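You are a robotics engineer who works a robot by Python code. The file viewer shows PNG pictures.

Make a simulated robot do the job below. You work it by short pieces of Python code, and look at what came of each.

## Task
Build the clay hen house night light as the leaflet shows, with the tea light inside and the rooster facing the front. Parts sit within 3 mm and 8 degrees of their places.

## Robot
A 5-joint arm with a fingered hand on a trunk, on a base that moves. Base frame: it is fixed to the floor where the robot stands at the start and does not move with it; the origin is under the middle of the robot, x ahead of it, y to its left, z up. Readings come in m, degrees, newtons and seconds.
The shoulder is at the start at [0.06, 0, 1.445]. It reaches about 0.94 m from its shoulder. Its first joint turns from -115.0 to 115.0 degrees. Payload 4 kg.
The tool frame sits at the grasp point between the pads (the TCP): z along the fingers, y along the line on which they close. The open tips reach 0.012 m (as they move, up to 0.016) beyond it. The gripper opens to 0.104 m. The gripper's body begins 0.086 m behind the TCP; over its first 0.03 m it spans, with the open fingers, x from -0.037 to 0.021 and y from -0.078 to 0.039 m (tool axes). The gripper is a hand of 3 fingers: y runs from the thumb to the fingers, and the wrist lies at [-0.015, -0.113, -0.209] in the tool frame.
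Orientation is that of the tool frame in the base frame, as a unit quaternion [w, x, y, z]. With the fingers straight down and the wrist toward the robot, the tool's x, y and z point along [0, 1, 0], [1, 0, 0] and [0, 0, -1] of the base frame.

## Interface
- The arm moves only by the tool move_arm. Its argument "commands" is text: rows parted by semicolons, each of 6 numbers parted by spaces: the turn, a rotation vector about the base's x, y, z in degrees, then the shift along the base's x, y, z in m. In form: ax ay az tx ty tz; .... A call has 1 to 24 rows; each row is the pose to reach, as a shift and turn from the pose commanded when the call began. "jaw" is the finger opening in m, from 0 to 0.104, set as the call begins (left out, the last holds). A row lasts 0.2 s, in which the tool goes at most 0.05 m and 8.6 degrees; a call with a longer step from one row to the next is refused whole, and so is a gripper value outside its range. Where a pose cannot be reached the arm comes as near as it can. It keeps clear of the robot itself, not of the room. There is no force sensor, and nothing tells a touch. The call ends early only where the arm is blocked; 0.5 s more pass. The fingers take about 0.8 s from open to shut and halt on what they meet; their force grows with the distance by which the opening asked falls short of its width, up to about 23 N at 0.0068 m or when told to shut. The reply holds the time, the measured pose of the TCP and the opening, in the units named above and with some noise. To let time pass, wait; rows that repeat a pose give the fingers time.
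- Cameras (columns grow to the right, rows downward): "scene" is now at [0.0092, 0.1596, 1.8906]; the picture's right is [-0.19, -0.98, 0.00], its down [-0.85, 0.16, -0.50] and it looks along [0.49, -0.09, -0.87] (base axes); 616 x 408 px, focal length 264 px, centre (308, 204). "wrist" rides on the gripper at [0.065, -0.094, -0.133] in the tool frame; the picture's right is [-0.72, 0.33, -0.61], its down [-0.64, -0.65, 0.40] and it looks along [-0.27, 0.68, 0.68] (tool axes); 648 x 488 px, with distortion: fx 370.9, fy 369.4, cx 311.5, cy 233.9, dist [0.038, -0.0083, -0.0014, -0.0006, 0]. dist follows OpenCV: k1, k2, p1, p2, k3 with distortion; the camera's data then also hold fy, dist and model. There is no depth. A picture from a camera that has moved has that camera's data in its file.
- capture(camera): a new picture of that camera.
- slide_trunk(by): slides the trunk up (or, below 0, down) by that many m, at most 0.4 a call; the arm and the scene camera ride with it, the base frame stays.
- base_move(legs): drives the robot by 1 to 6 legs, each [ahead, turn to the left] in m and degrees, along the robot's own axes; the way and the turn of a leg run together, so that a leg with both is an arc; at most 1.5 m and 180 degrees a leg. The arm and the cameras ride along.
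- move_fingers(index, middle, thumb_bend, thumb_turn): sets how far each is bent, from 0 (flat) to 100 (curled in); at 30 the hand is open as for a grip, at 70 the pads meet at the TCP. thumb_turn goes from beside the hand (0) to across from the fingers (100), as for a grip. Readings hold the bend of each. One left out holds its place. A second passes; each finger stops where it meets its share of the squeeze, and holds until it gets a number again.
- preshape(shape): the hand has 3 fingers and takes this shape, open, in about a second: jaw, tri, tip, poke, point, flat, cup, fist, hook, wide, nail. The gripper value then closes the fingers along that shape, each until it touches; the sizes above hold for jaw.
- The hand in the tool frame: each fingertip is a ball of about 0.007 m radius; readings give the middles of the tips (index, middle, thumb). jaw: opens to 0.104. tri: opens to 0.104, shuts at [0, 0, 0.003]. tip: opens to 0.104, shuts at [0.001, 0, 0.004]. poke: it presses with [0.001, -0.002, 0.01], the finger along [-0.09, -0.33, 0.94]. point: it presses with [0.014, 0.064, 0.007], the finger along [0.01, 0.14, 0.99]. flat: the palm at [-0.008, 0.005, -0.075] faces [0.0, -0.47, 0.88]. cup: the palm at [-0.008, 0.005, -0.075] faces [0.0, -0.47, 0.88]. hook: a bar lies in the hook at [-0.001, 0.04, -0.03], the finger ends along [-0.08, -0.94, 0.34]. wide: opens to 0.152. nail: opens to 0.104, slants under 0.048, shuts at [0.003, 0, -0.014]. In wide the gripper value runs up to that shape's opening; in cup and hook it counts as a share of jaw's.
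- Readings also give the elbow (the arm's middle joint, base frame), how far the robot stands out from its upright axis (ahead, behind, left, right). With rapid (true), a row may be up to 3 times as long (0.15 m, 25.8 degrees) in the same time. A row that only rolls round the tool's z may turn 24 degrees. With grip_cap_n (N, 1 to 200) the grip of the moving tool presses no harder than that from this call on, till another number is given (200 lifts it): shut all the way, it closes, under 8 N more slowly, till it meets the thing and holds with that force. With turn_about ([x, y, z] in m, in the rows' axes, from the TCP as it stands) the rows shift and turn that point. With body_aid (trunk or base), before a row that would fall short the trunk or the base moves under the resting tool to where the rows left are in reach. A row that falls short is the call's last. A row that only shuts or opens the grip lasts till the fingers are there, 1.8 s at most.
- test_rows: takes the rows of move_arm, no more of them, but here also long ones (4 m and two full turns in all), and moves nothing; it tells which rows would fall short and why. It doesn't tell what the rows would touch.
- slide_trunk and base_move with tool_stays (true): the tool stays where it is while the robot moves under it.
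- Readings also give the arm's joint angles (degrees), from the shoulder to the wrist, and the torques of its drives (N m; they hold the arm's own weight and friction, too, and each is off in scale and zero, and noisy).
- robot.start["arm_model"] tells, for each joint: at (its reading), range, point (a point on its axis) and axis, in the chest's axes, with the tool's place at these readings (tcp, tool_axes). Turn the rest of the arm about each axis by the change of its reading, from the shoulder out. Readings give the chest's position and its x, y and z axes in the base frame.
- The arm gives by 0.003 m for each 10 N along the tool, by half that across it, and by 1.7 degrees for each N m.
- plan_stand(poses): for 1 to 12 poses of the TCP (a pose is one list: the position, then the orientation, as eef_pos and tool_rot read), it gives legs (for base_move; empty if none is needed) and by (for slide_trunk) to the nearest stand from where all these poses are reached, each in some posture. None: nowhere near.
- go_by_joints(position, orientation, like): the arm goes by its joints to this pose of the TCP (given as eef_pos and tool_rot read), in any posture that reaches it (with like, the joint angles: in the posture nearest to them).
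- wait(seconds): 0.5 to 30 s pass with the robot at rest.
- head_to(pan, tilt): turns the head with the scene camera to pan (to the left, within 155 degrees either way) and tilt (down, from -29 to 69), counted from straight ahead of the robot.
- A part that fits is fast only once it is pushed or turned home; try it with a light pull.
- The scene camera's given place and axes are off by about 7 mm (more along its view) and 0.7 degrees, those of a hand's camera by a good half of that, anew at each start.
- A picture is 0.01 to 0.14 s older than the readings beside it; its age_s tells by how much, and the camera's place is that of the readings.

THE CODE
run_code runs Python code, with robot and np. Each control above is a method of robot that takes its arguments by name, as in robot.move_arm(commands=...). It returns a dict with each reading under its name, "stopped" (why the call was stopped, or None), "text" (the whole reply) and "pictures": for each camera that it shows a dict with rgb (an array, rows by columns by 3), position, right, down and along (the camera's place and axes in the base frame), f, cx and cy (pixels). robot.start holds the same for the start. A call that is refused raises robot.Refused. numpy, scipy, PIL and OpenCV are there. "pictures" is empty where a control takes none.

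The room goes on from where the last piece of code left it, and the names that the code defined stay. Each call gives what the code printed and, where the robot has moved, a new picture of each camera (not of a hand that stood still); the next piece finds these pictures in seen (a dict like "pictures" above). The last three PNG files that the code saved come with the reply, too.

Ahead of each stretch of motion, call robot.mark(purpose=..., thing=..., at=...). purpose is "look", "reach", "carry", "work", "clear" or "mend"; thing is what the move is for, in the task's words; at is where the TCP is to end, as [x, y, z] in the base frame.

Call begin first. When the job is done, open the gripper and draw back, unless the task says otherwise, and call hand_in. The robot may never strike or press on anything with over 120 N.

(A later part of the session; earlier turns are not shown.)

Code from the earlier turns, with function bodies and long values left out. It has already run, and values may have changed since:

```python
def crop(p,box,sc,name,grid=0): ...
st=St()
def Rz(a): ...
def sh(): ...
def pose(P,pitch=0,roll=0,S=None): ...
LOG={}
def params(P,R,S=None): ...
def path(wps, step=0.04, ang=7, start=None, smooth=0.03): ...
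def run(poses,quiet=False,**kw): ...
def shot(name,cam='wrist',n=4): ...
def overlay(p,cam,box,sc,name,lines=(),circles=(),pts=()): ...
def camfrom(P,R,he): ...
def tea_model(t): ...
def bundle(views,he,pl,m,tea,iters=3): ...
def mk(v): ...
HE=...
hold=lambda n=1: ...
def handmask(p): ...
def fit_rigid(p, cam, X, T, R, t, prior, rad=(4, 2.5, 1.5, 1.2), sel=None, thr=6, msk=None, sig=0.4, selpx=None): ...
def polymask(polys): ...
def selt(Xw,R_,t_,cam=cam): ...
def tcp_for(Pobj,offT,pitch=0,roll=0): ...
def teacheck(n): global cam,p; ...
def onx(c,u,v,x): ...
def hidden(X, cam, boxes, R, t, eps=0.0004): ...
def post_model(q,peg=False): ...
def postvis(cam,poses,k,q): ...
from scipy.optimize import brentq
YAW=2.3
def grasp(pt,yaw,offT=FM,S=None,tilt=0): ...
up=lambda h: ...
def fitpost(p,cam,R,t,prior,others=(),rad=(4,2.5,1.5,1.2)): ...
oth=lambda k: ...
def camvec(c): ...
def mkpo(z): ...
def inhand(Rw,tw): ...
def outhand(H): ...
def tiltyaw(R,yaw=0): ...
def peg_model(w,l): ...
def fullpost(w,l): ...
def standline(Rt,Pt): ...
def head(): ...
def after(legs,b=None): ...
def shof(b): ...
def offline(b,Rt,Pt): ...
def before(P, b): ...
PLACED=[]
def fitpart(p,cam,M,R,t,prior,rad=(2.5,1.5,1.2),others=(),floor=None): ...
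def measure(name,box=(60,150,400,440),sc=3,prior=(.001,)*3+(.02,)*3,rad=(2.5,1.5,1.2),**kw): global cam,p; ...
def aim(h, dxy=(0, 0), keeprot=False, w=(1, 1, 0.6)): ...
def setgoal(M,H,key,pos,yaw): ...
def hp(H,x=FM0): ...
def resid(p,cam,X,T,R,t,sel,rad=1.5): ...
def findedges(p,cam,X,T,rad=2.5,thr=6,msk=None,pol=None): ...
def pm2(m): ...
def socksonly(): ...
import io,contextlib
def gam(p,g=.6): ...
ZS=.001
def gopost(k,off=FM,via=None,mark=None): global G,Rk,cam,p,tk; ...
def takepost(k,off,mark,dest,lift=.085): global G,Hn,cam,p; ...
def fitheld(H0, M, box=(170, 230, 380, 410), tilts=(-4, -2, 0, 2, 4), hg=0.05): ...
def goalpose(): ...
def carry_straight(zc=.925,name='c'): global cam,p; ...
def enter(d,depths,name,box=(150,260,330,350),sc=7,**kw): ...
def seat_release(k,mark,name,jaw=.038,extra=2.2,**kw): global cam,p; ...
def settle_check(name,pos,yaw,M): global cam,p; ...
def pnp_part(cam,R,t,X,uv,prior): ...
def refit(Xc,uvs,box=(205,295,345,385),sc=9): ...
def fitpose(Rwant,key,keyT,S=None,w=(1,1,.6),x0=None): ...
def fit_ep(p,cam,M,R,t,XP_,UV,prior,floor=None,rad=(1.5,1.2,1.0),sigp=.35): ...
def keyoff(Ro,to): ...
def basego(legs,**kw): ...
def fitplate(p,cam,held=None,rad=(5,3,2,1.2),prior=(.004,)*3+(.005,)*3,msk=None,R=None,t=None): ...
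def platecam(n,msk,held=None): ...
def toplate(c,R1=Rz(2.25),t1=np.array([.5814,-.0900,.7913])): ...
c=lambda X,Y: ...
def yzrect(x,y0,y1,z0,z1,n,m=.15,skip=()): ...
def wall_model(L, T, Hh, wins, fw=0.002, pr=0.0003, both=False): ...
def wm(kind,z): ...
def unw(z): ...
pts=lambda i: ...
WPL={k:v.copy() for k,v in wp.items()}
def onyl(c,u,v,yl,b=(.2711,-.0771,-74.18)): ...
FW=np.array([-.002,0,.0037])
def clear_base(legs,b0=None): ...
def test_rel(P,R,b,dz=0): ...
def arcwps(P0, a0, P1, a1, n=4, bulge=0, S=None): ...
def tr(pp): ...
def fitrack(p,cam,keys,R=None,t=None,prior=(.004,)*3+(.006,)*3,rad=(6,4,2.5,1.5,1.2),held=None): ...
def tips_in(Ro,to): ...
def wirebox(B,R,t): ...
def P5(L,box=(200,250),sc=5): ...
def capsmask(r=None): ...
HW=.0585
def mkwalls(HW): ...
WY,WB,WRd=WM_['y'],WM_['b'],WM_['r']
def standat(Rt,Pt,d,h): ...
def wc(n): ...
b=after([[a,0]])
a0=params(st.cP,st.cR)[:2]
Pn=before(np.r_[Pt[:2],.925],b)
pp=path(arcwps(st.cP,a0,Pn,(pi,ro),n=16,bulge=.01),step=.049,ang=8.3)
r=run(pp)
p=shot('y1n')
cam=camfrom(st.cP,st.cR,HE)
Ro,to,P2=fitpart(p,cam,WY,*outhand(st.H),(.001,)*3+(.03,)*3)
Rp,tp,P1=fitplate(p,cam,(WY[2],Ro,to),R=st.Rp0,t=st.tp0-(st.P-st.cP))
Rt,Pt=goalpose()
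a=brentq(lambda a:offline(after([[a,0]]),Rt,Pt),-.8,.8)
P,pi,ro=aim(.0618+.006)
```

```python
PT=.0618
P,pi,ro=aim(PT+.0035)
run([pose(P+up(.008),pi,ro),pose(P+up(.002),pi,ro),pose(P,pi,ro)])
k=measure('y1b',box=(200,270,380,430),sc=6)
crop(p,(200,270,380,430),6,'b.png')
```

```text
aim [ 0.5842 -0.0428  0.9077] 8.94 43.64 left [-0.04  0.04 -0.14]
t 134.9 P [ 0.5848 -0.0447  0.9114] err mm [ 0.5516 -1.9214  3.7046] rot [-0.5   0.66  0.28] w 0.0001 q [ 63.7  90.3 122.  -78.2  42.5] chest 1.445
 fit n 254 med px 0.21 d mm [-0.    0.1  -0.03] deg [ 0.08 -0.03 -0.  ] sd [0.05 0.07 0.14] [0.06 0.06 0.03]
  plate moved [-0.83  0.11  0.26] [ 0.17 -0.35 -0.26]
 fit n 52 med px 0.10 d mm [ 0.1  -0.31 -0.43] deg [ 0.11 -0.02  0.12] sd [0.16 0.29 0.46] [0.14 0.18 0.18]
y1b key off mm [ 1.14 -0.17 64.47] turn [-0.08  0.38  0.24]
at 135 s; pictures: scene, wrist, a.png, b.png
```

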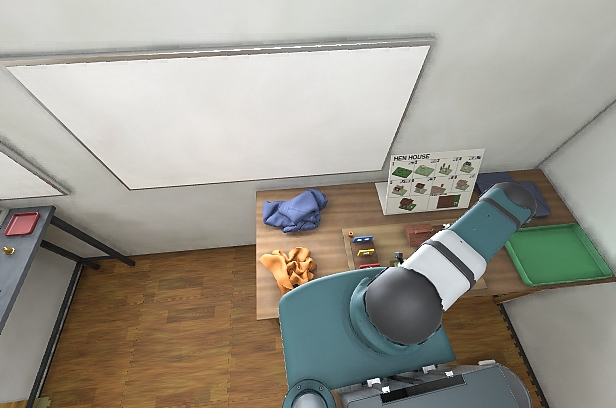

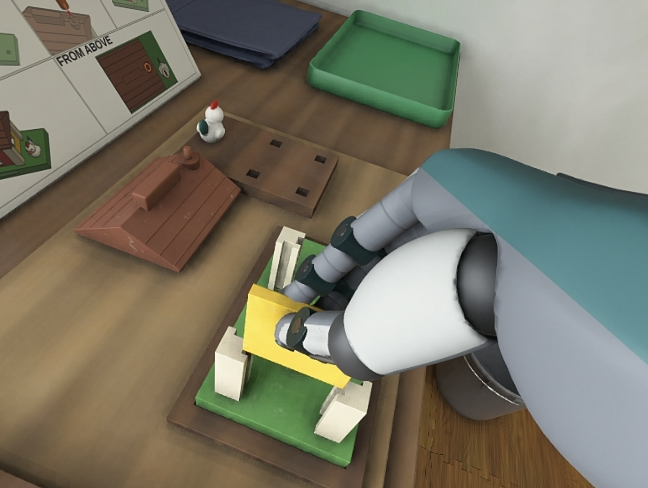

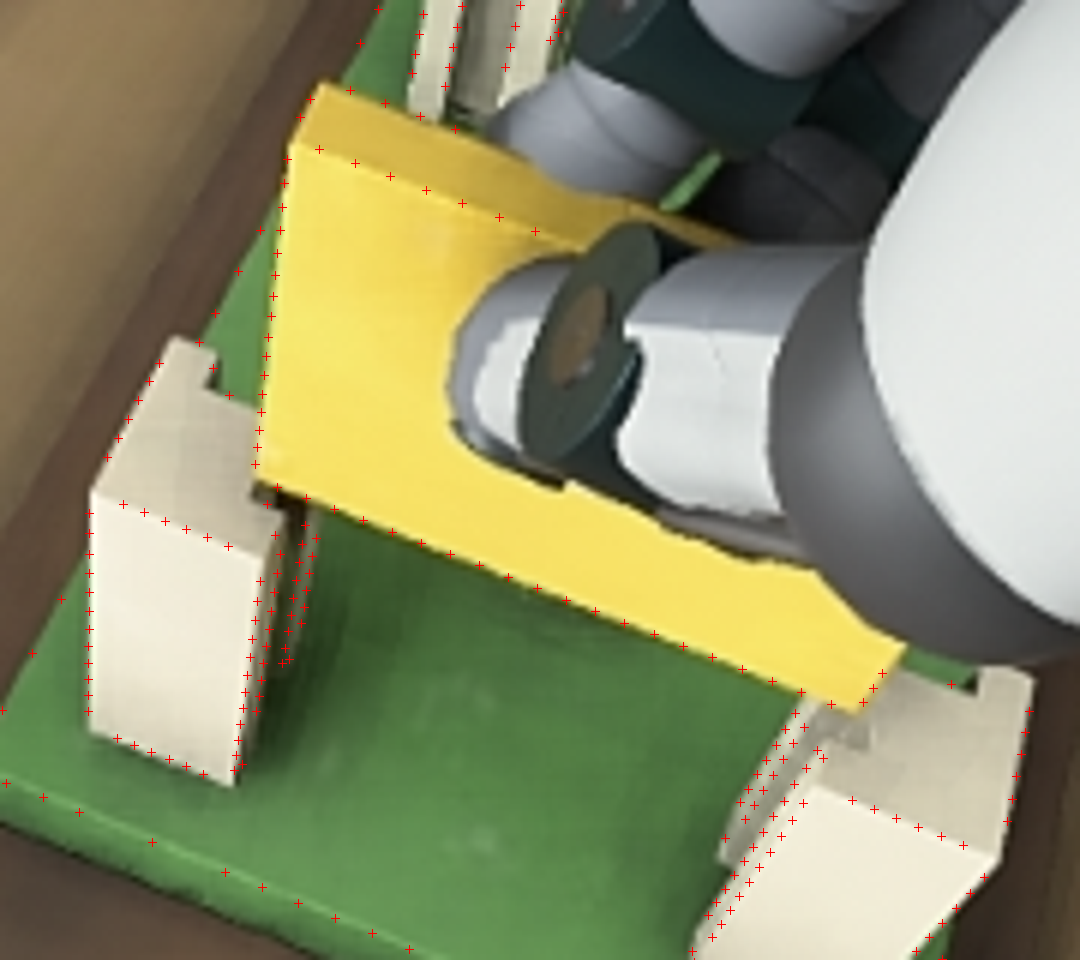

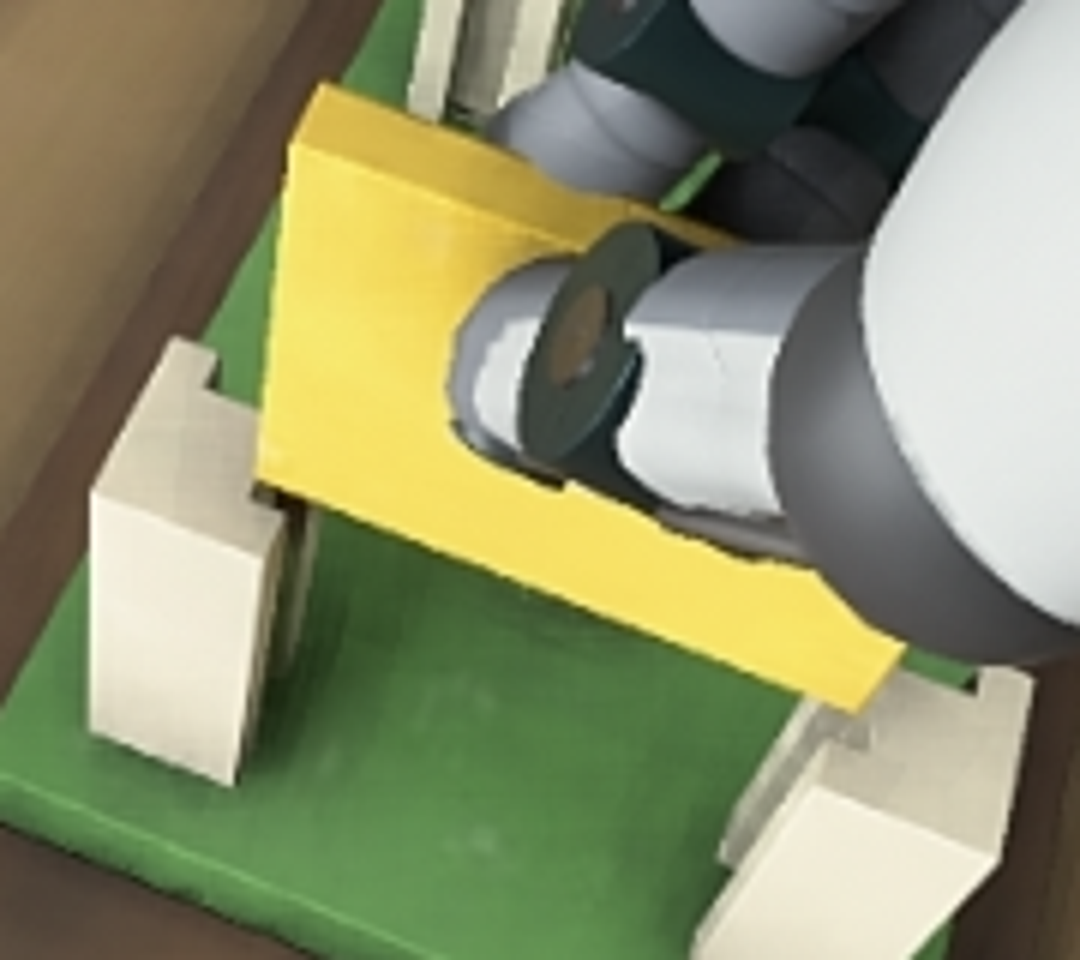

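```python
def postfit(i,held):
    q=PLACED[i];R0_,t0_=st.Rp@q[3],st.tp+st.Rp@q[4]
    oth=[(z[2],st.Rp@z[3],st.tp+st.Rp@z[4]) for j,z in enumerate(PLACED) if j!=i]+[([(np.array(lo)-.0008,np.array(hi)+.0008) for lo,hi in held[0]],held[1],held[2])]
    with contextlib.redirect_stdout(io.StringIO()):R_,t_,P_=fitpart(p,cam,q[:3],R0_,t0_,(.0006,.0006,.0002,.004,.004,.03),rad=(1.5,1.2,1.),others=oth)
    return st.Rp.T@R_,st.Rp.T@(t_-st.tp),P_
def gaps(ids,box=None,sc=6):
    # where each lower end of the held wall is against its groove, in the wall's axes: [across, along] mm
    Ro,to=outhand(st.H);Rw_,tw_=st.Rp.T@Ro,st.Rp.T@(to-st.tp);L2=st.M[2][0][1][1];out=[];pts=[];lines=[]
    for i in ids:
        R_,t_,P_=postfit(i,(st.M[2],Ro,to));pts.append(P_)
        cands=[t_+R_@[.00485,0,PT],t_+R_@[0,.00485,PT]]
        loc=[(c_-tw_)@Rw_ for c_ in cands];j=int(abs(loc[1][0])<abs(loc[0][0]));g=loc[j]
        out.append([g[0],g[1]-np.sign(g[1])*L2,g[2]+HW])
        print(' post',i,'n',len(P_),'top',((t_+R_@up(PT))*1000).round(2),'yaw',tiltyaw(R_@PLACED[i][3].T),'groove - wall end (across, along, up)',(np.array(out[-1])*1000).round(2))
    if box: overlay(p,cam,box,sc,'a.png',pts=np.vstack(pts))
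    o=np.array(out);d=Rw_@np.r_[o[:,:2].mean(0),0];print(' shift wanted (plate mm)',(d*1000).round(2));return d[:2]*1000
d=gaps([2,3],(200,270,380,450))
```

```text
post 2 n 74 top [36.15 45.96 62.82] yaw [0.16 0.17 0.44] groove - wall end (across, along, up) [ 0.04  0.11 -2.44]
 post 3 n 72 top [-36.23  46.17  62.85] yaw [ 0.22 -0.13 -0.29] groove - wall end (across, along, up) [-0.45 -2.42 -2.83]
 shift wanted (plate mm) [-1.16  0.2   0.01]
at 135 s; pictures: a.png
```

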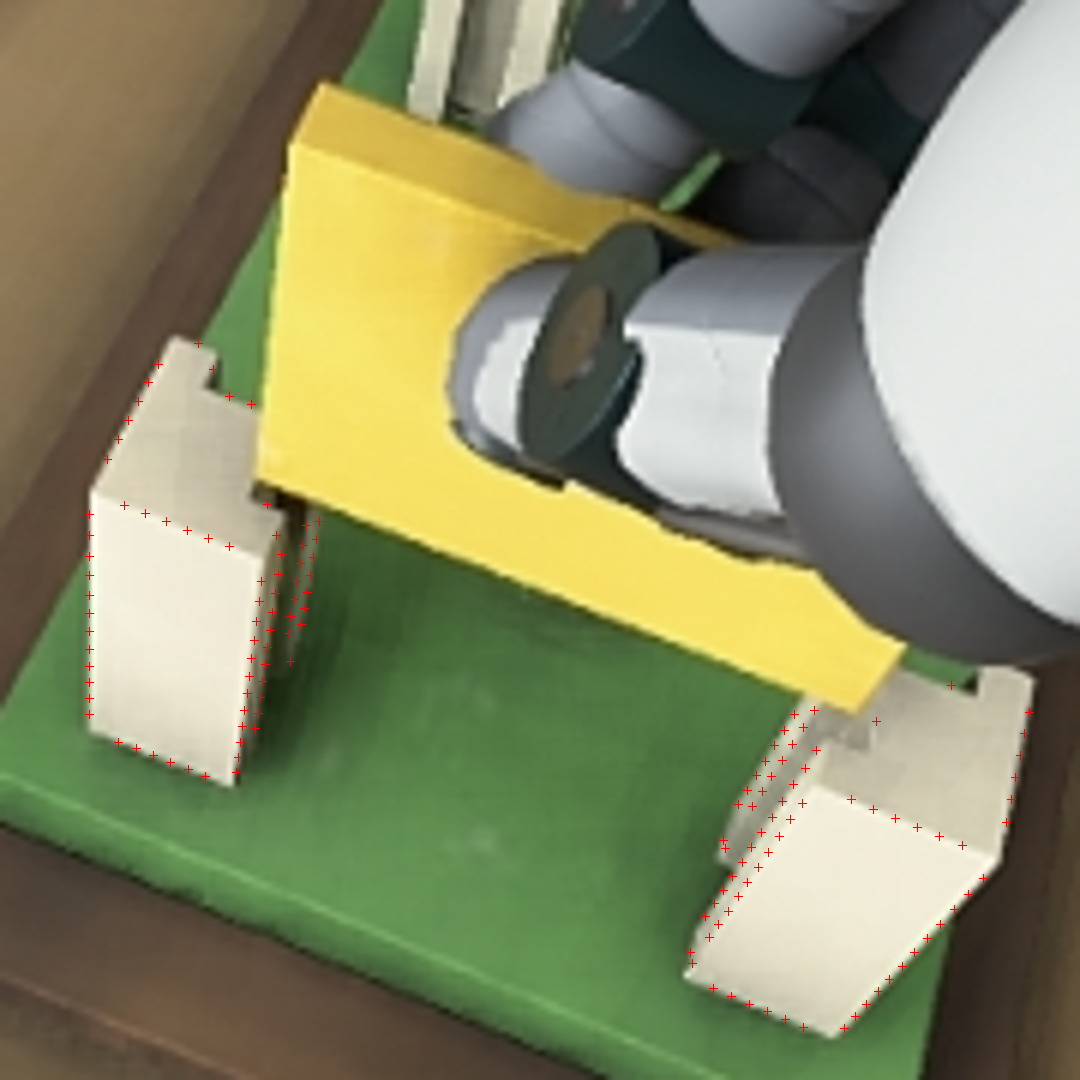

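```python
k=enter([-1.15,.2],[.6,1.3],'y1d',box=(200,270,380,450),sc=6)
d=gaps([2,3],(200,270,380,450))
```

```text
t 135.5 P [ 0.5825 -0.045   0.9091] err mm [-0.5919 -2.3789  2.7189] rot [-0.38  0.7   0.24] w 0.0001 q [ 63.9  90.6 121.8 -78.3  42.3] chest 1.445
[-0.07, -15.69, -0.29, 2.84, 0.04, -0.75, 0.11] [[0.0054, 0.0053, 0.0044], [-0.0108, 0.0065, 0.0034], [0.0003, -0.0091, 0.0029]]
 fit n 267 med px 0.25 d mm [-0.04  0.11 -0.05] deg [ 0.07  0.02 -0.01] sd [0.04 0.06 0.14] [0.06 0.06 0.03]
  plate moved [0.12 0.01 0.27] [-0.03  0.13  0.12]
 fit n 52 med px 0.09 d mm [-0.02  0.07  0.03] deg [-0.05 -0.01 -0.06] sd [0.16 0.3  0.47] [0.14 0.18 0.18]
y1d key off mm [-0.39 -0.1  62.96] turn [-0.21  0.42  0.1 ]
 post 2 n 77 top [36.13 45.97 62.84] yaw [0.13 0.16 0.47] groove - wall end (across, along, up) [ 0.02  1.61 -0.87]
 post 3 n 71 top [-36.25  46.11  62.84] yaw [ 0.2  -0.18 -0.18] groove - wall end (across, along, up) [-0.25 -0.93 -1.34]
 shift wanted (plate mm) [ 0.34  0.12 -0.  ]
at 136 s; pictures: scene, wrist, a.png
```

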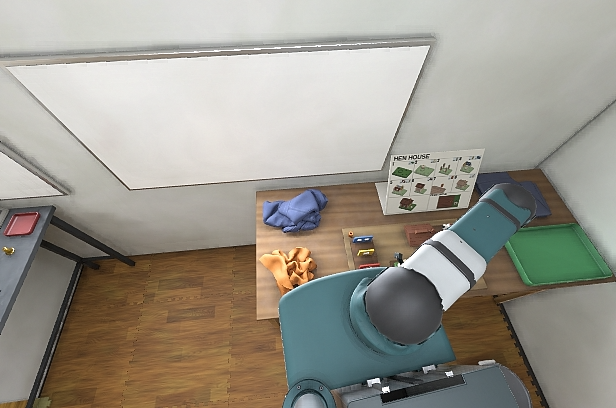

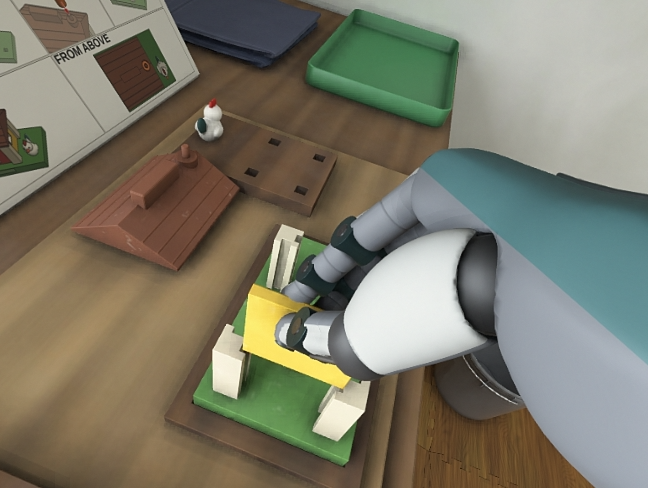

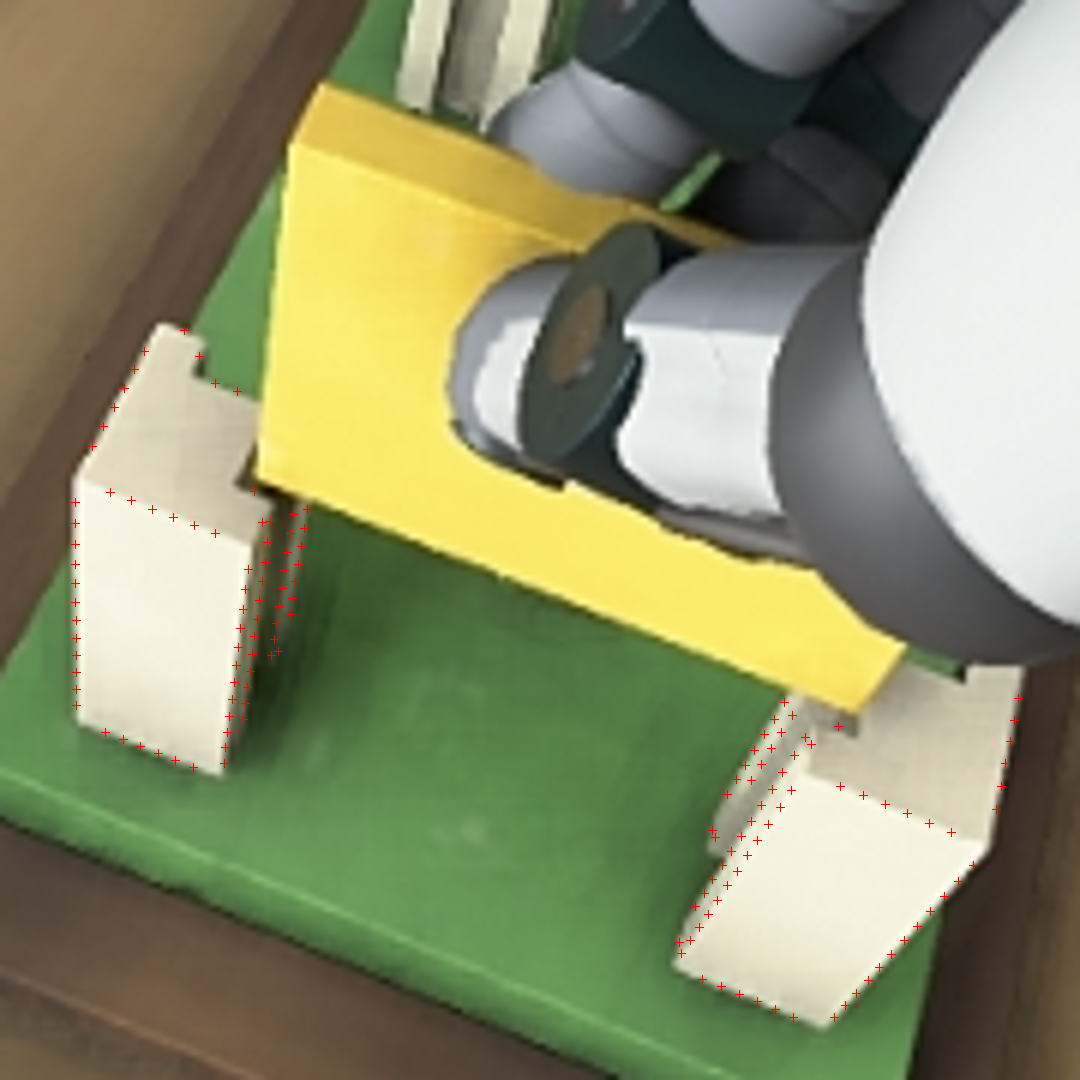

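```python
k=enter([.3,.1],[1.5,3.5,6],'y1e',box=(200,270,380,450),sc=6)
d=gaps([2,3],(200,270,380,450))
```

```text
t 136.6 P [ 0.5817 -0.0447  0.9046] err mm [-1.6878 -2.1905  4.2148] rot [-0.2   0.34  0.15] w 0.0001 q [ 63.8  91.6 120.8 -78.3  42.4] chest 1.445
[0.04, -15.09, -0.1, 3.05, 0.05, -0.76, 0.15] [[0.0056, 0.0062, 0.0044], [-0.0108, 0.0065, 0.0034], [0.0003, -0.0091, 0.0029]]
 fit n 262 med px 0.24 d mm [-0.06  0.12  0.02] deg [ 0.06  0.05 -0.03] sd [0.04 0.07 0.13] [0.05 0.06 0.03]
  plate moved [-0.5  -0.85  0.09] [-0.18  0.21  0.18]
 fit n 49 med px 0.13 d mm [0.   0.03 0.19] deg [ 0.29  0.22 -0.42] sd [0.16 0.28 0.43] [0.15 0.2  0.22]
y1e key off mm [-0.05  0.86 57.21] turn [ 0.17  0.56 -0.27]
 post 2 n 70 top [36.13 45.93 62.83] yaw [0.21 0.14 0.47] groove - wall end (across, along, up) [0.8  1.21 4.94]
 post 3 n 63 top [-36.23  46.15  62.85] yaw [ 0.21 -0.12 -0.45] groove - wall end (across, along, up) [ 0.89 -1.29  4.35]
 shift wanted (plate mm) [-0.04 -0.84 -0.  ]
at 137 s; pictures: scene, wrist, a.png
```

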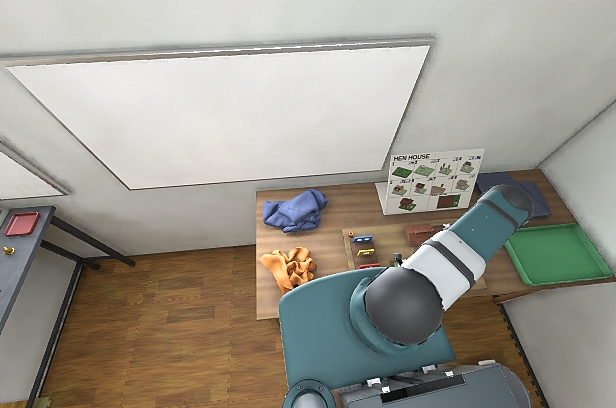

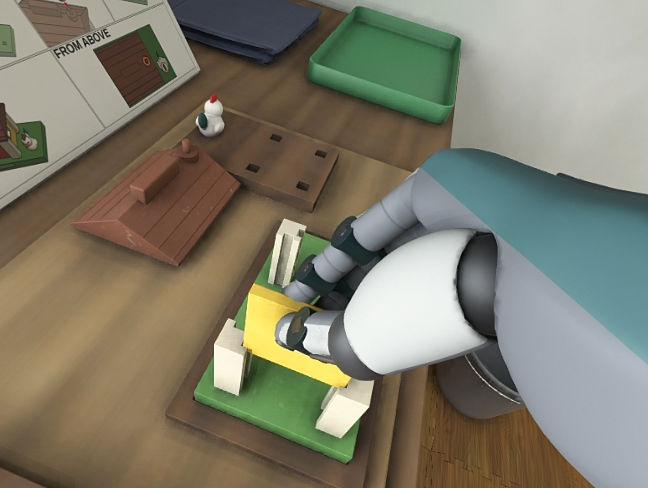

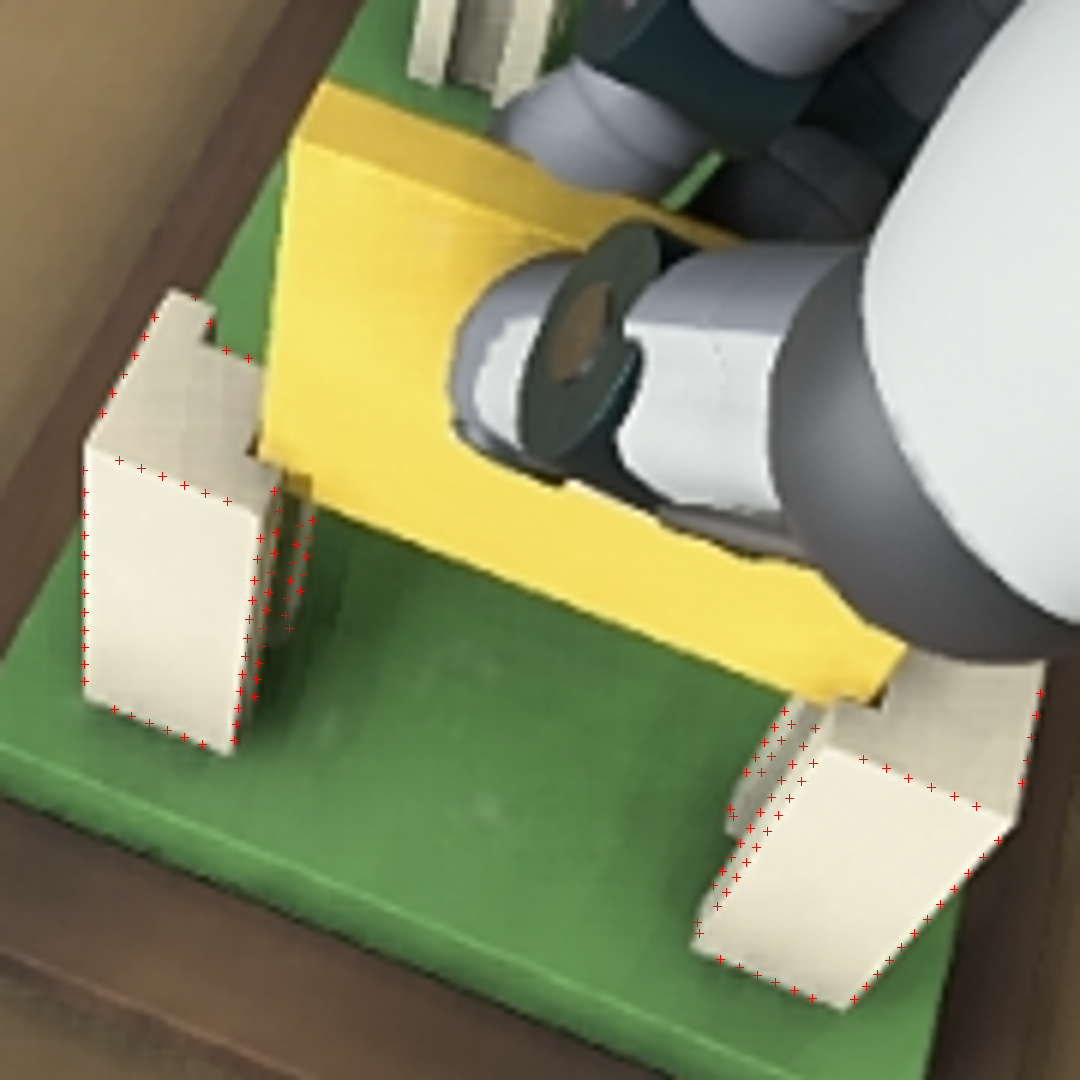

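```python
robot.mark(purpose='work',thing='left yellow side wall',at=list(st.cP+up(-k[2])))
k=enter([-.3,-.65],[5,15,28,41,49,52],'y1f',box=(190,220,390,430),sc=5)
print(tips_in(*outhand(st.H)).ravel())
```

```text
t 138.0 P [ 0.5833 -0.0445  0.8529] err mm [ 0.1846 -1.3285  4.5196] rot [-0.08  0.2  -0.02] w 0.0001 q [ 63.8  99.5 111.  -76.4  42.4] chest 1.445
[-0.43, -14.89, -0.03, 2.88, 0.03, -0.76, 0.14] [[0.0056, 0.0062, 0.0044], [-0.0108, 0.0065, 0.0034], [0.0003, -0.0091, 0.0029]]
 fit n 206 med px 0.21 d mm [-0.03 -0.07 -0.02] deg [-0.02  0.05 -0.  ] sd [0.04 0.07 0.1 ] [0.05 0.06 0.03]
  plate moved [-0.78 -0.25 -0.45] [-0.13  0.03  0.11]
 fit n 33 med px 0.10 d mm [ 0.53 -0.19 -0.2 ] deg [ 0.16 -0.02 -0.07] sd [0.26 0.5  0.82] [0.2  1.02 0.47]
y1f key off mm [0.53 0.08 5.56] turn [ 0.37  0.65 -0.4 ]
[  7.7   9.3  -4.7   7.8  -5.4 -11.9  -7.7   4.3  -6.2]
at 138 s; pictures: scene, wrist, a.png
```

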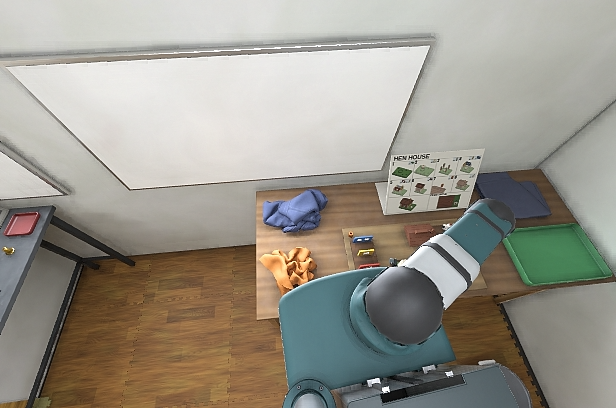

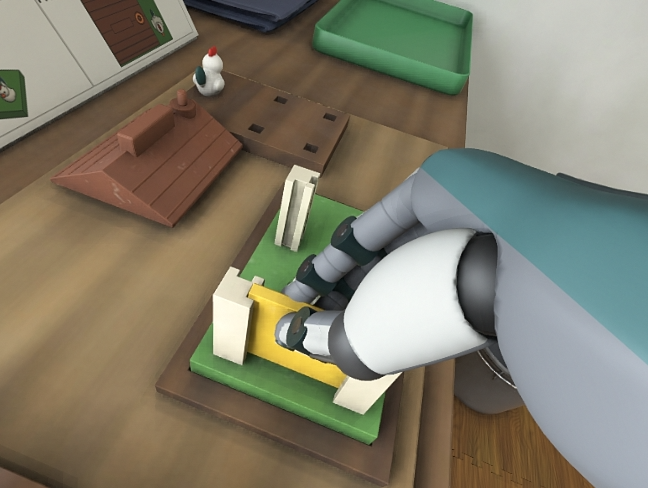

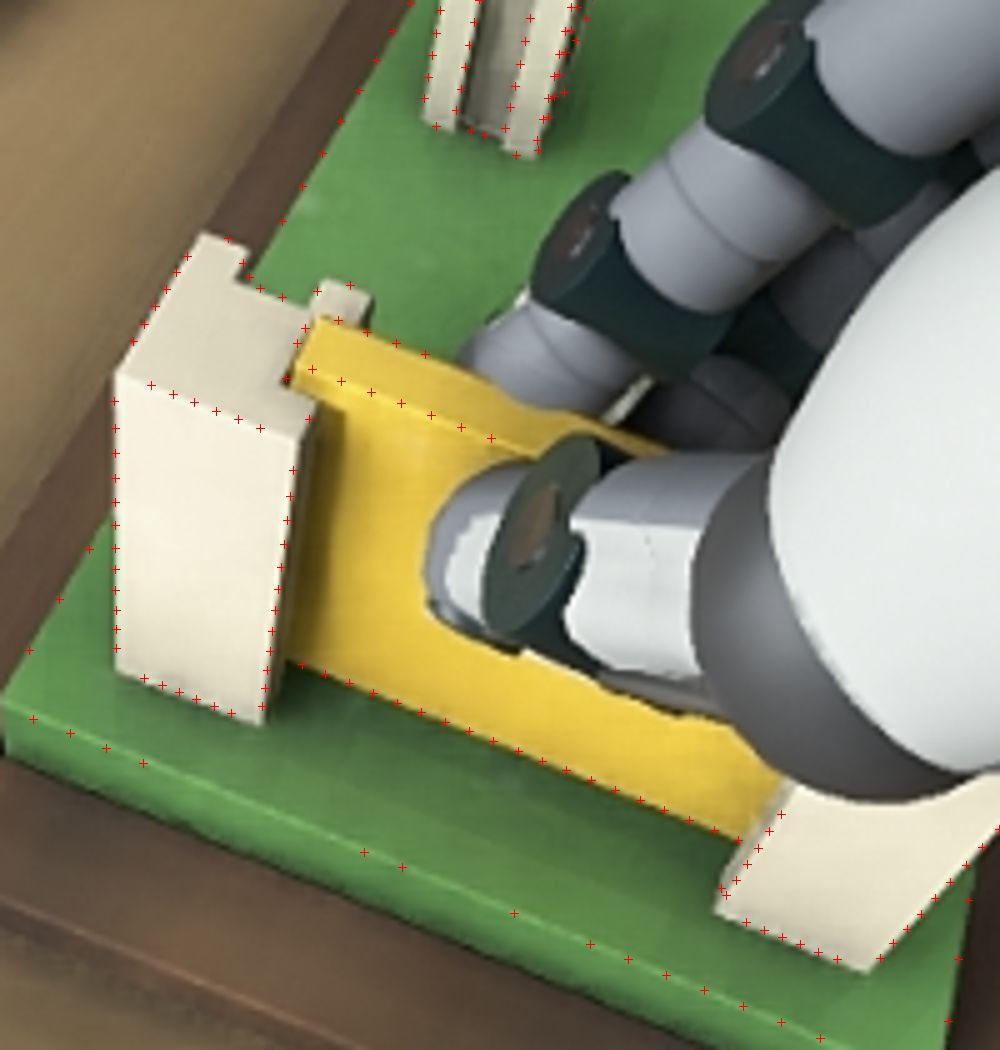

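```python
tp0,Rp0=st.tp.copy(),st.Rp.copy()
k=enter([-.5,0],[2.5,5,7.2],'y1s',box=(190,220,390,430),sc=5)
print(tips_in(*outhand(st.H)).ravel())
```

```text
t 139.1 P [ 0.5841 -0.0456  0.8478] err mm [ 1.4841 -2.4065  6.6232] rot [-0.45  0.43  0.25] w 0.0001 q [ 63.9 100.3 109.9 -76.1  41.8] chest 1.4451
[-0.84, -12.54, -0.15, 3.18, 0.05, 0.16, -0.03] [[0.0056, 0.0062, 0.0044], [-0.0108, 0.0065, 0.0034], [0.0008, -0.0083, 0.0029]]
 fit n 228 med px 0.20 d mm [-0.01 -0.11 -0.07] deg [-0.01  0.05  0.02] sd [0.04 0.07 0.1 ] [0.05 0.05 0.03]
  plate moved [-0.16  0.5  -2.45] [ 0.11 -0.04 -0.06]
 fit n 30 med px 0.08 d mm [ 0.56 -0.25  0.32] deg [ 0.56 -0.37 -0.17] sd [0.31 0.52 0.82] [0.2  0.98 0.47]
y1s key off mm [ 0.91 -0.23  1.04] turn [ 0.73  0.44 -0.42]
[  7.5   8.8  -5.    7.6  -6.  -12.1  -7.1   4.1  -6.3]
at 139 s; pictures: scene, wrist, a.png
```

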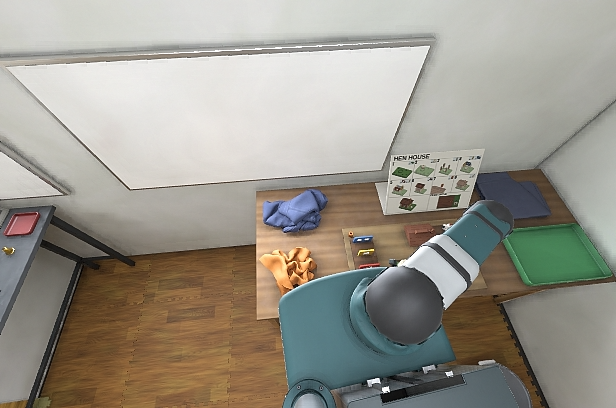

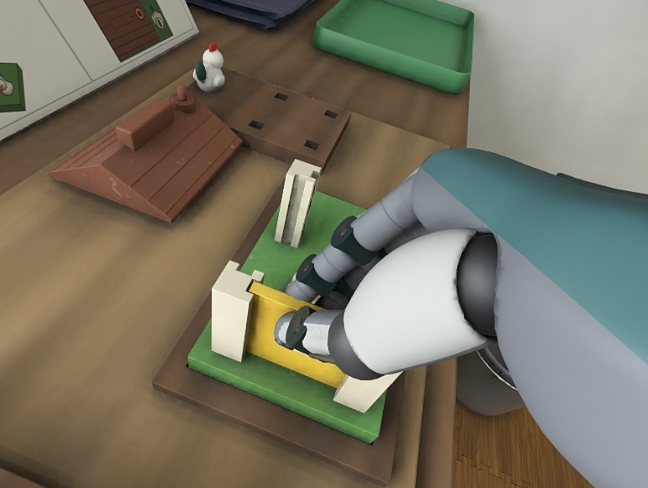

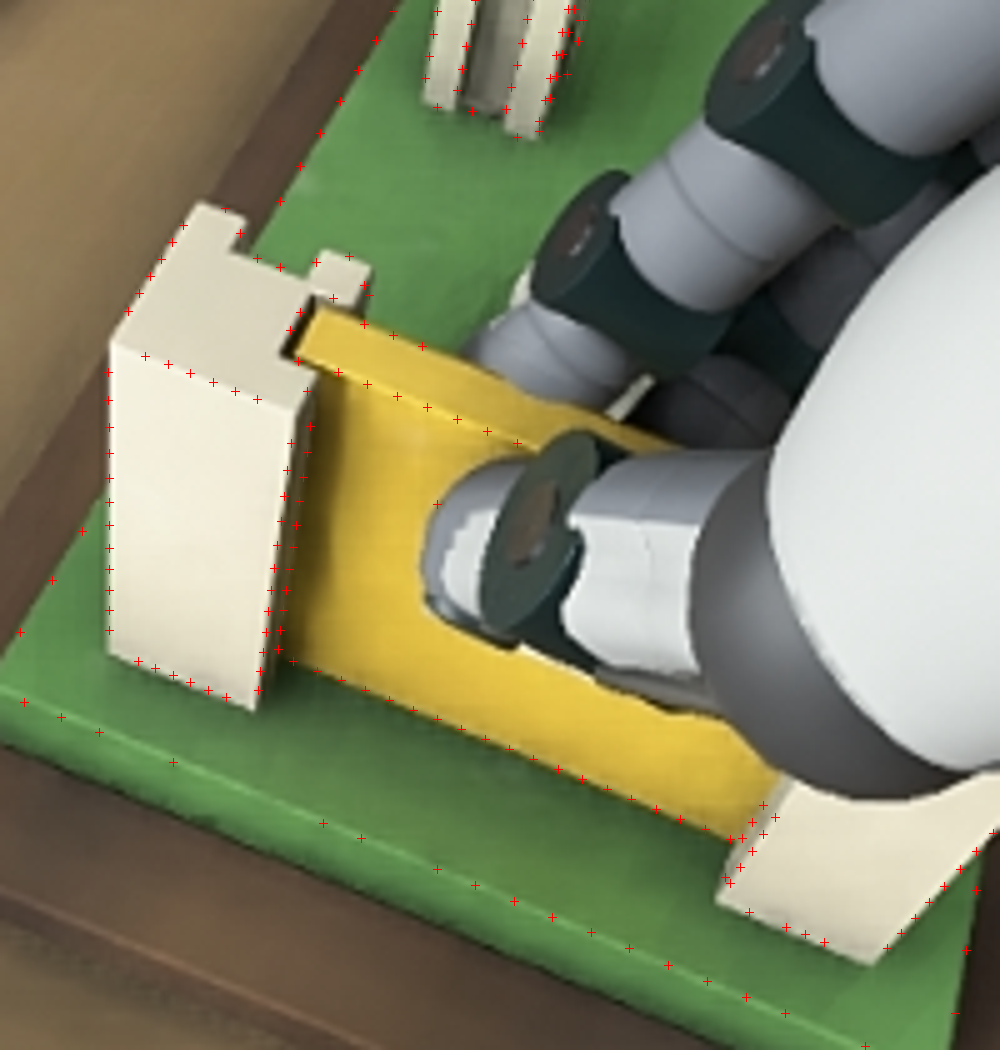

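```python
st.tp,st.Rp=tp0,Rp0
robot.mark(purpose='clear',thing='left yellow side wall',at=list(st.cP+up(.05)))
pi,ro=params(st.cP,st.cR)[:2]
r=run([pose(st.cP+up(.0015),pi,ro)]*2,jaw=.024);print(r['joint torques'])
st.mask=None
dW,RW=settle_check('y1r',np.array([0,.046,ZS+HW]),-90,WY)
overlay(p,cam,(190,220,390,430),5,'a.png',lines=wirebox(WY[2][0],st.Rp@RW,st.tp+st.Rp@dW))
```

```text
t 139.9 P [ 0.582  -0.045   0.8468] err mm [-0.6159 -1.8065  4.1232] rot [-0.14  0.52  0.16] w 0.0165 q [ 63.9 100.3 109.9 -76.   41.7] chest 1.4449
[0.16, -14.56, -0.2, 2.92, 0.0, -0.77, 0.09]
 fit n 182 med px 0.18 d mm [ 0.04 -0.1  -0.11] deg [-0.03 -0.02 -0.03] sd [0.06 0.11 0.15] [0.05 0.06 0.03]
  plate moved [0.02 0.22 0.5 ] [ 0.   -0.09 -0.08]
 fit n 29 med px 0.15 d mm [ 0.11 -1.01  1.88] deg [ 0.79  0.59 -0.3 ] sd [0.23 0.47 0.71] [0.22 0.8  0.55]
y1r placed off [ 0.08 -1.01  1.88] [ 0.81  0.56 -0.31]
at 140 s; pictures: scene, wrist, a.png
```

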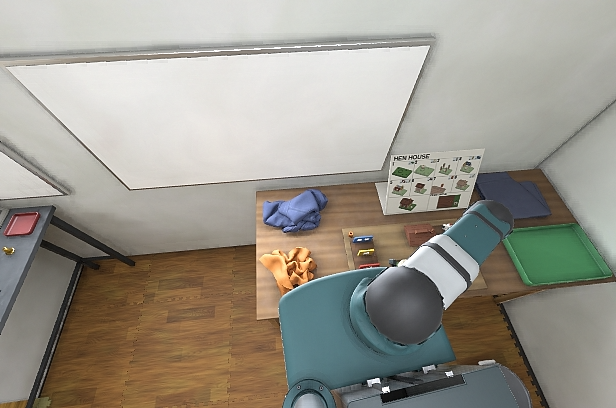

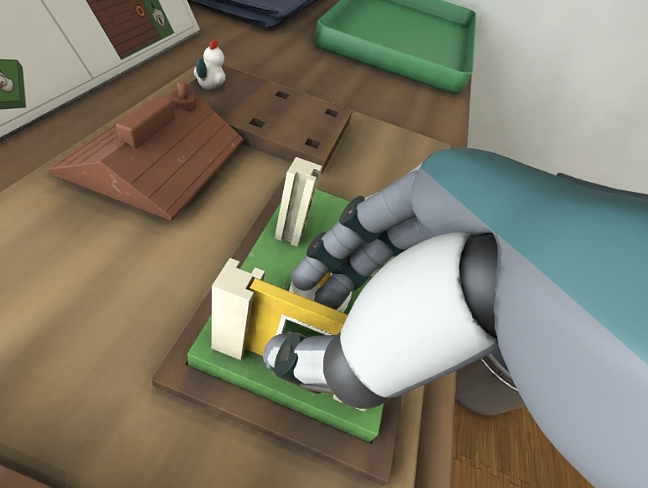

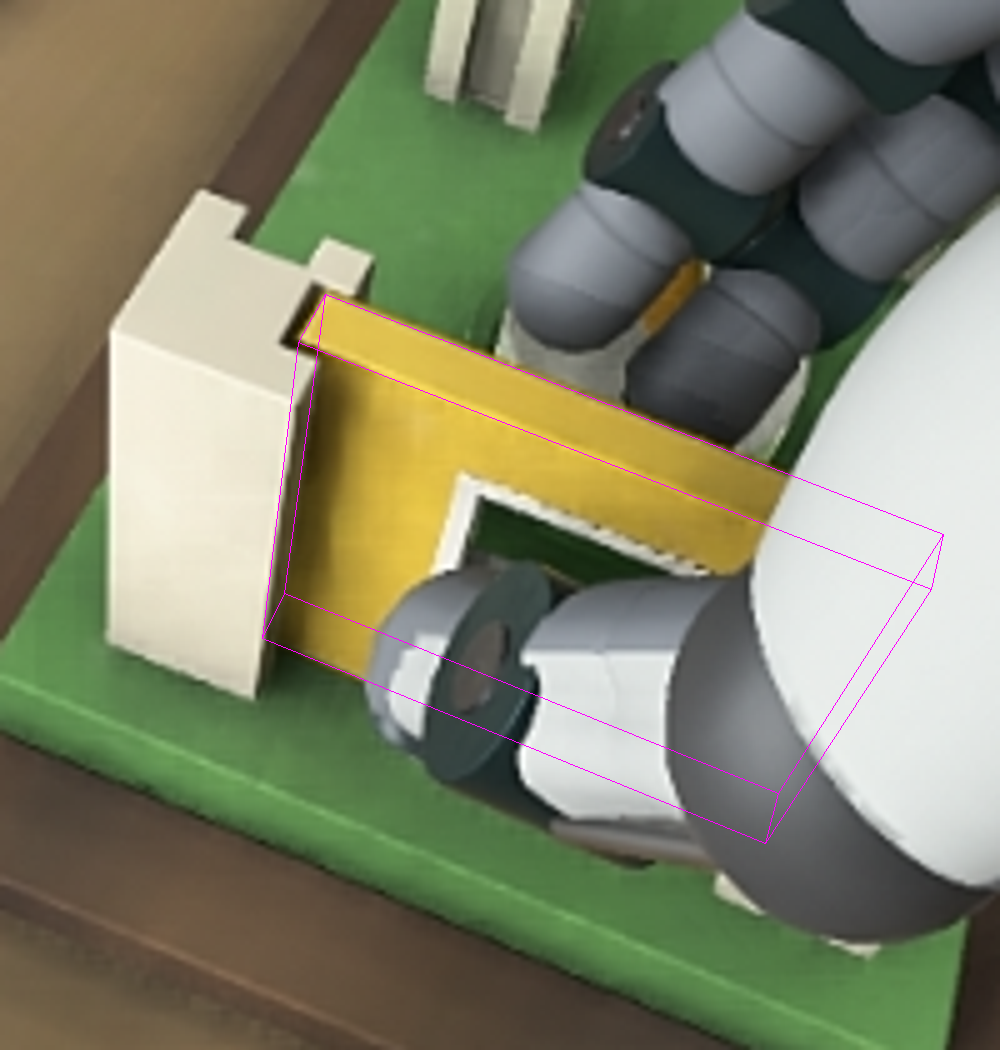

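```python
HW=.060;WM_=mkwalls(HW);WY,WB,WRd=WM_['y'],WM_['b'],WM_['r'];WMOD={'y1':WY,'y2':WY,'b':WB,'r':WRd}
PLACED.append((*WY,Rz(-90),np.array([0,.0456,ZS+HW])))
twb=st.tp+st.Rp@WPL['b'][:3];print(twb)
gp=twb+Rz(YAW)@[0,0,-.008]
P,R,pi,ro,th,az=grasp(gp,YAW,FW);print(P,pi,ro,th,az)
a0=params(st.cP,st.cR)[:2]
pp=[pose(st.cP+up(.012),*a0)]+path([(st.cP+up(.052),*a0),(P+up(.06),pi,ro),(P+up(.03),pi,ro)],step=.045,ang=8,smooth=.025,start=pose(st.cP+up(.012),*a0))
print(np.array([q[0] for q in pp]).round(3),tr(pp))
run(pp[:2],quiet=True) if False else None
robot.mark(purpose='reach',thing='blue back wall',at=list(P))
run(pp)
p=shot('bh');cam=camfrom(st.cP,st.cR,HE)
Rr,tr_,Pw=fitrack(p,cam,['r','y2','b'],R=Rz(YAW),t=st.tp)
overlay(p,cam,(100,150,420,488),4,'a.png',pts=Pw);print(tr_+Rr@WPL['b'][:3],tiltyaw(Rr))
```

```text
[0.7384 0.1027 0.8333]
[0.7382 0.1056 0.8284] 2.555252396648939 -24.166818474064108 -15.110099687351383 -16.78576582534479
[[ 0.583 -0.043  0.855]
 [ 0.583 -0.043  0.876]
 [ 0.593 -0.033  0.894]
 [ 0.605 -0.021  0.894]
 [ 0.617 -0.01   0.893]
 [ 0.629  0.001  0.893]
 [ 0.641  0.013  0.892]
 [ 0.653  0.024  0.892]
 [ 0.665  0.035  0.891]
 [ 0.677  0.047  0.891]
 [ 0.689  0.058  0.89 ]
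 [ 0.701  0.07   0.89 ]
 [ 0.713  0.081  0.889]
 [ 0.725  0.093  0.889]
 [ 0.738  0.105  0.88 ]
 [ 0.738  0.106  0.858]] every row is in reach
t 143.8 P [0.739  0.1031 0.8633] err mm [ 0.7582 -2.5218  4.9207] rot [-0.42  0.08  0.22] w 0.0248 q [ 24.4  88.2 109.5 -57.3 -24.8] chest 1.4451
 fit n 228 med px 0.12 d mm [-2.08  0.44 -2.12] deg [ 0.3  -0.04 -0.23] sd [0.13 0.1  0.37] [0.11 0.05 0.03]
[0.7381 0.1018 0.8308] [ 0.3  -0.05  2.07]
at 144 s; pictures: scene, wrist, a.png
```

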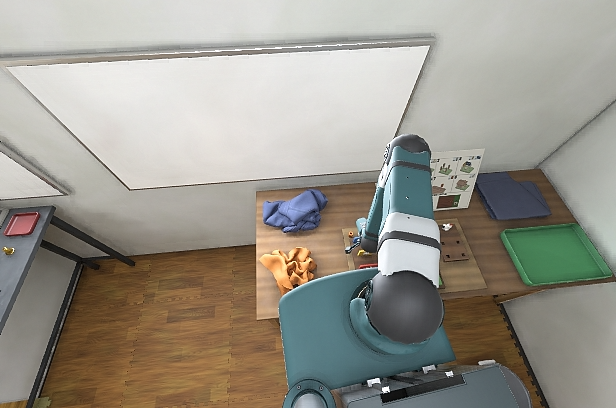

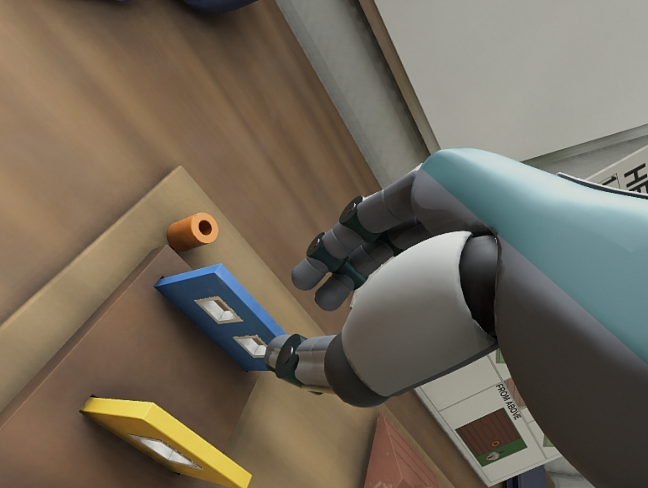

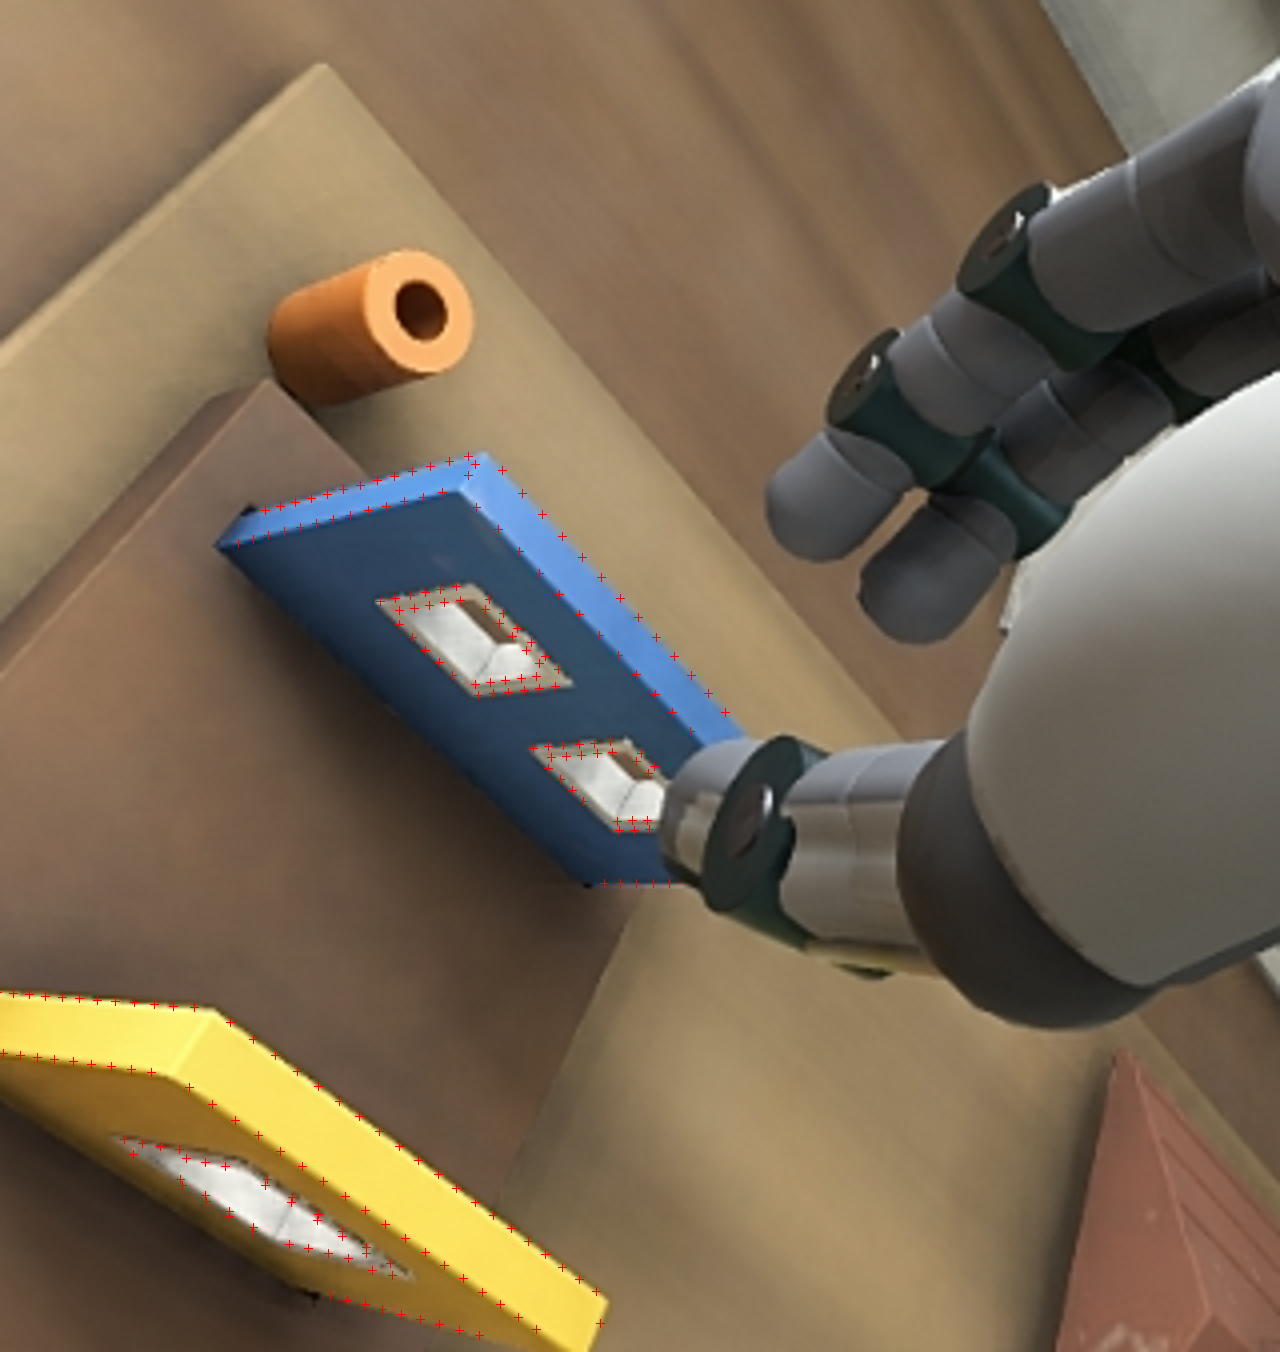

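```python
LOG['bh']['rack']=(Rr.copy(),tr_.copy())
gp=tr_+Rr@(WPL['b'][:3]+[0,0,-.0075])
P,R,pi,ro,th,az=grasp(gp,2.1,FW+[0,-.001,0]);print(P,pi,ro,th,az)
run([pose(P+up(.018),pi,ro),pose(P+up(.005),pi,ro),pose(P,pi,ro)])
p=shot('bg');cam=camfrom(st.cP,st.cR,HE)
Rr,tr_,Pw=fitrack(p,cam,['y2','b'],R=Rr,t=tr_);LOG['bg']['rack']=(Rr.copy(),tr_.copy())
Rw,tw,Pw2=fitpart(p,cam,WB,Rr@Rz(np.degrees(WPL['b'][3])),tr_+Rr@WPL['b'][:3],(.0007,)*3+(.01,)*3,floor=tr_[2]-.003)
print(tips_in(Rw,tw),tiltyaw(Rw))
overlay(p,cam,(100,150,420,488),3,'a.png',pts=Pw2)
```

```text
[0.739  0.1047 0.8264] 2.527496960174851 -24.040471102893573 -15.025007205627178 -16.888332291845547
t 144.7 P [0.7394 0.1025 0.8285] err mm [ 0.426  -2.2337  2.1317] rot [-0.66  0.07  0.42] w 0.0248 q [ 24.5  93.7 103.1 -56.4 -24.9] chest 1.445
 fit n 179 med px 0.15 d mm [-0.23 -0.01  0.28] deg [ 0.3  -0.06 -0.09] sd [0.17 0.12 0.39] [0.11 0.05 0.04]
 fit n 95 med px 0.14 d mm [-0.19  0.17  0.25] deg [-0.17 -0.15 -0.04] sd [0.21 0.17 0.27] [0.17 0.2  0.18]
[[ 19.9   8.1 -12.1]
 [ 20.1  -7.3  -6.2]
 [-19.5   2.6  -8.8]] [ 0.42 -0.25  1.88]
at 145 s; pictures: scene, wrist, a.png
```

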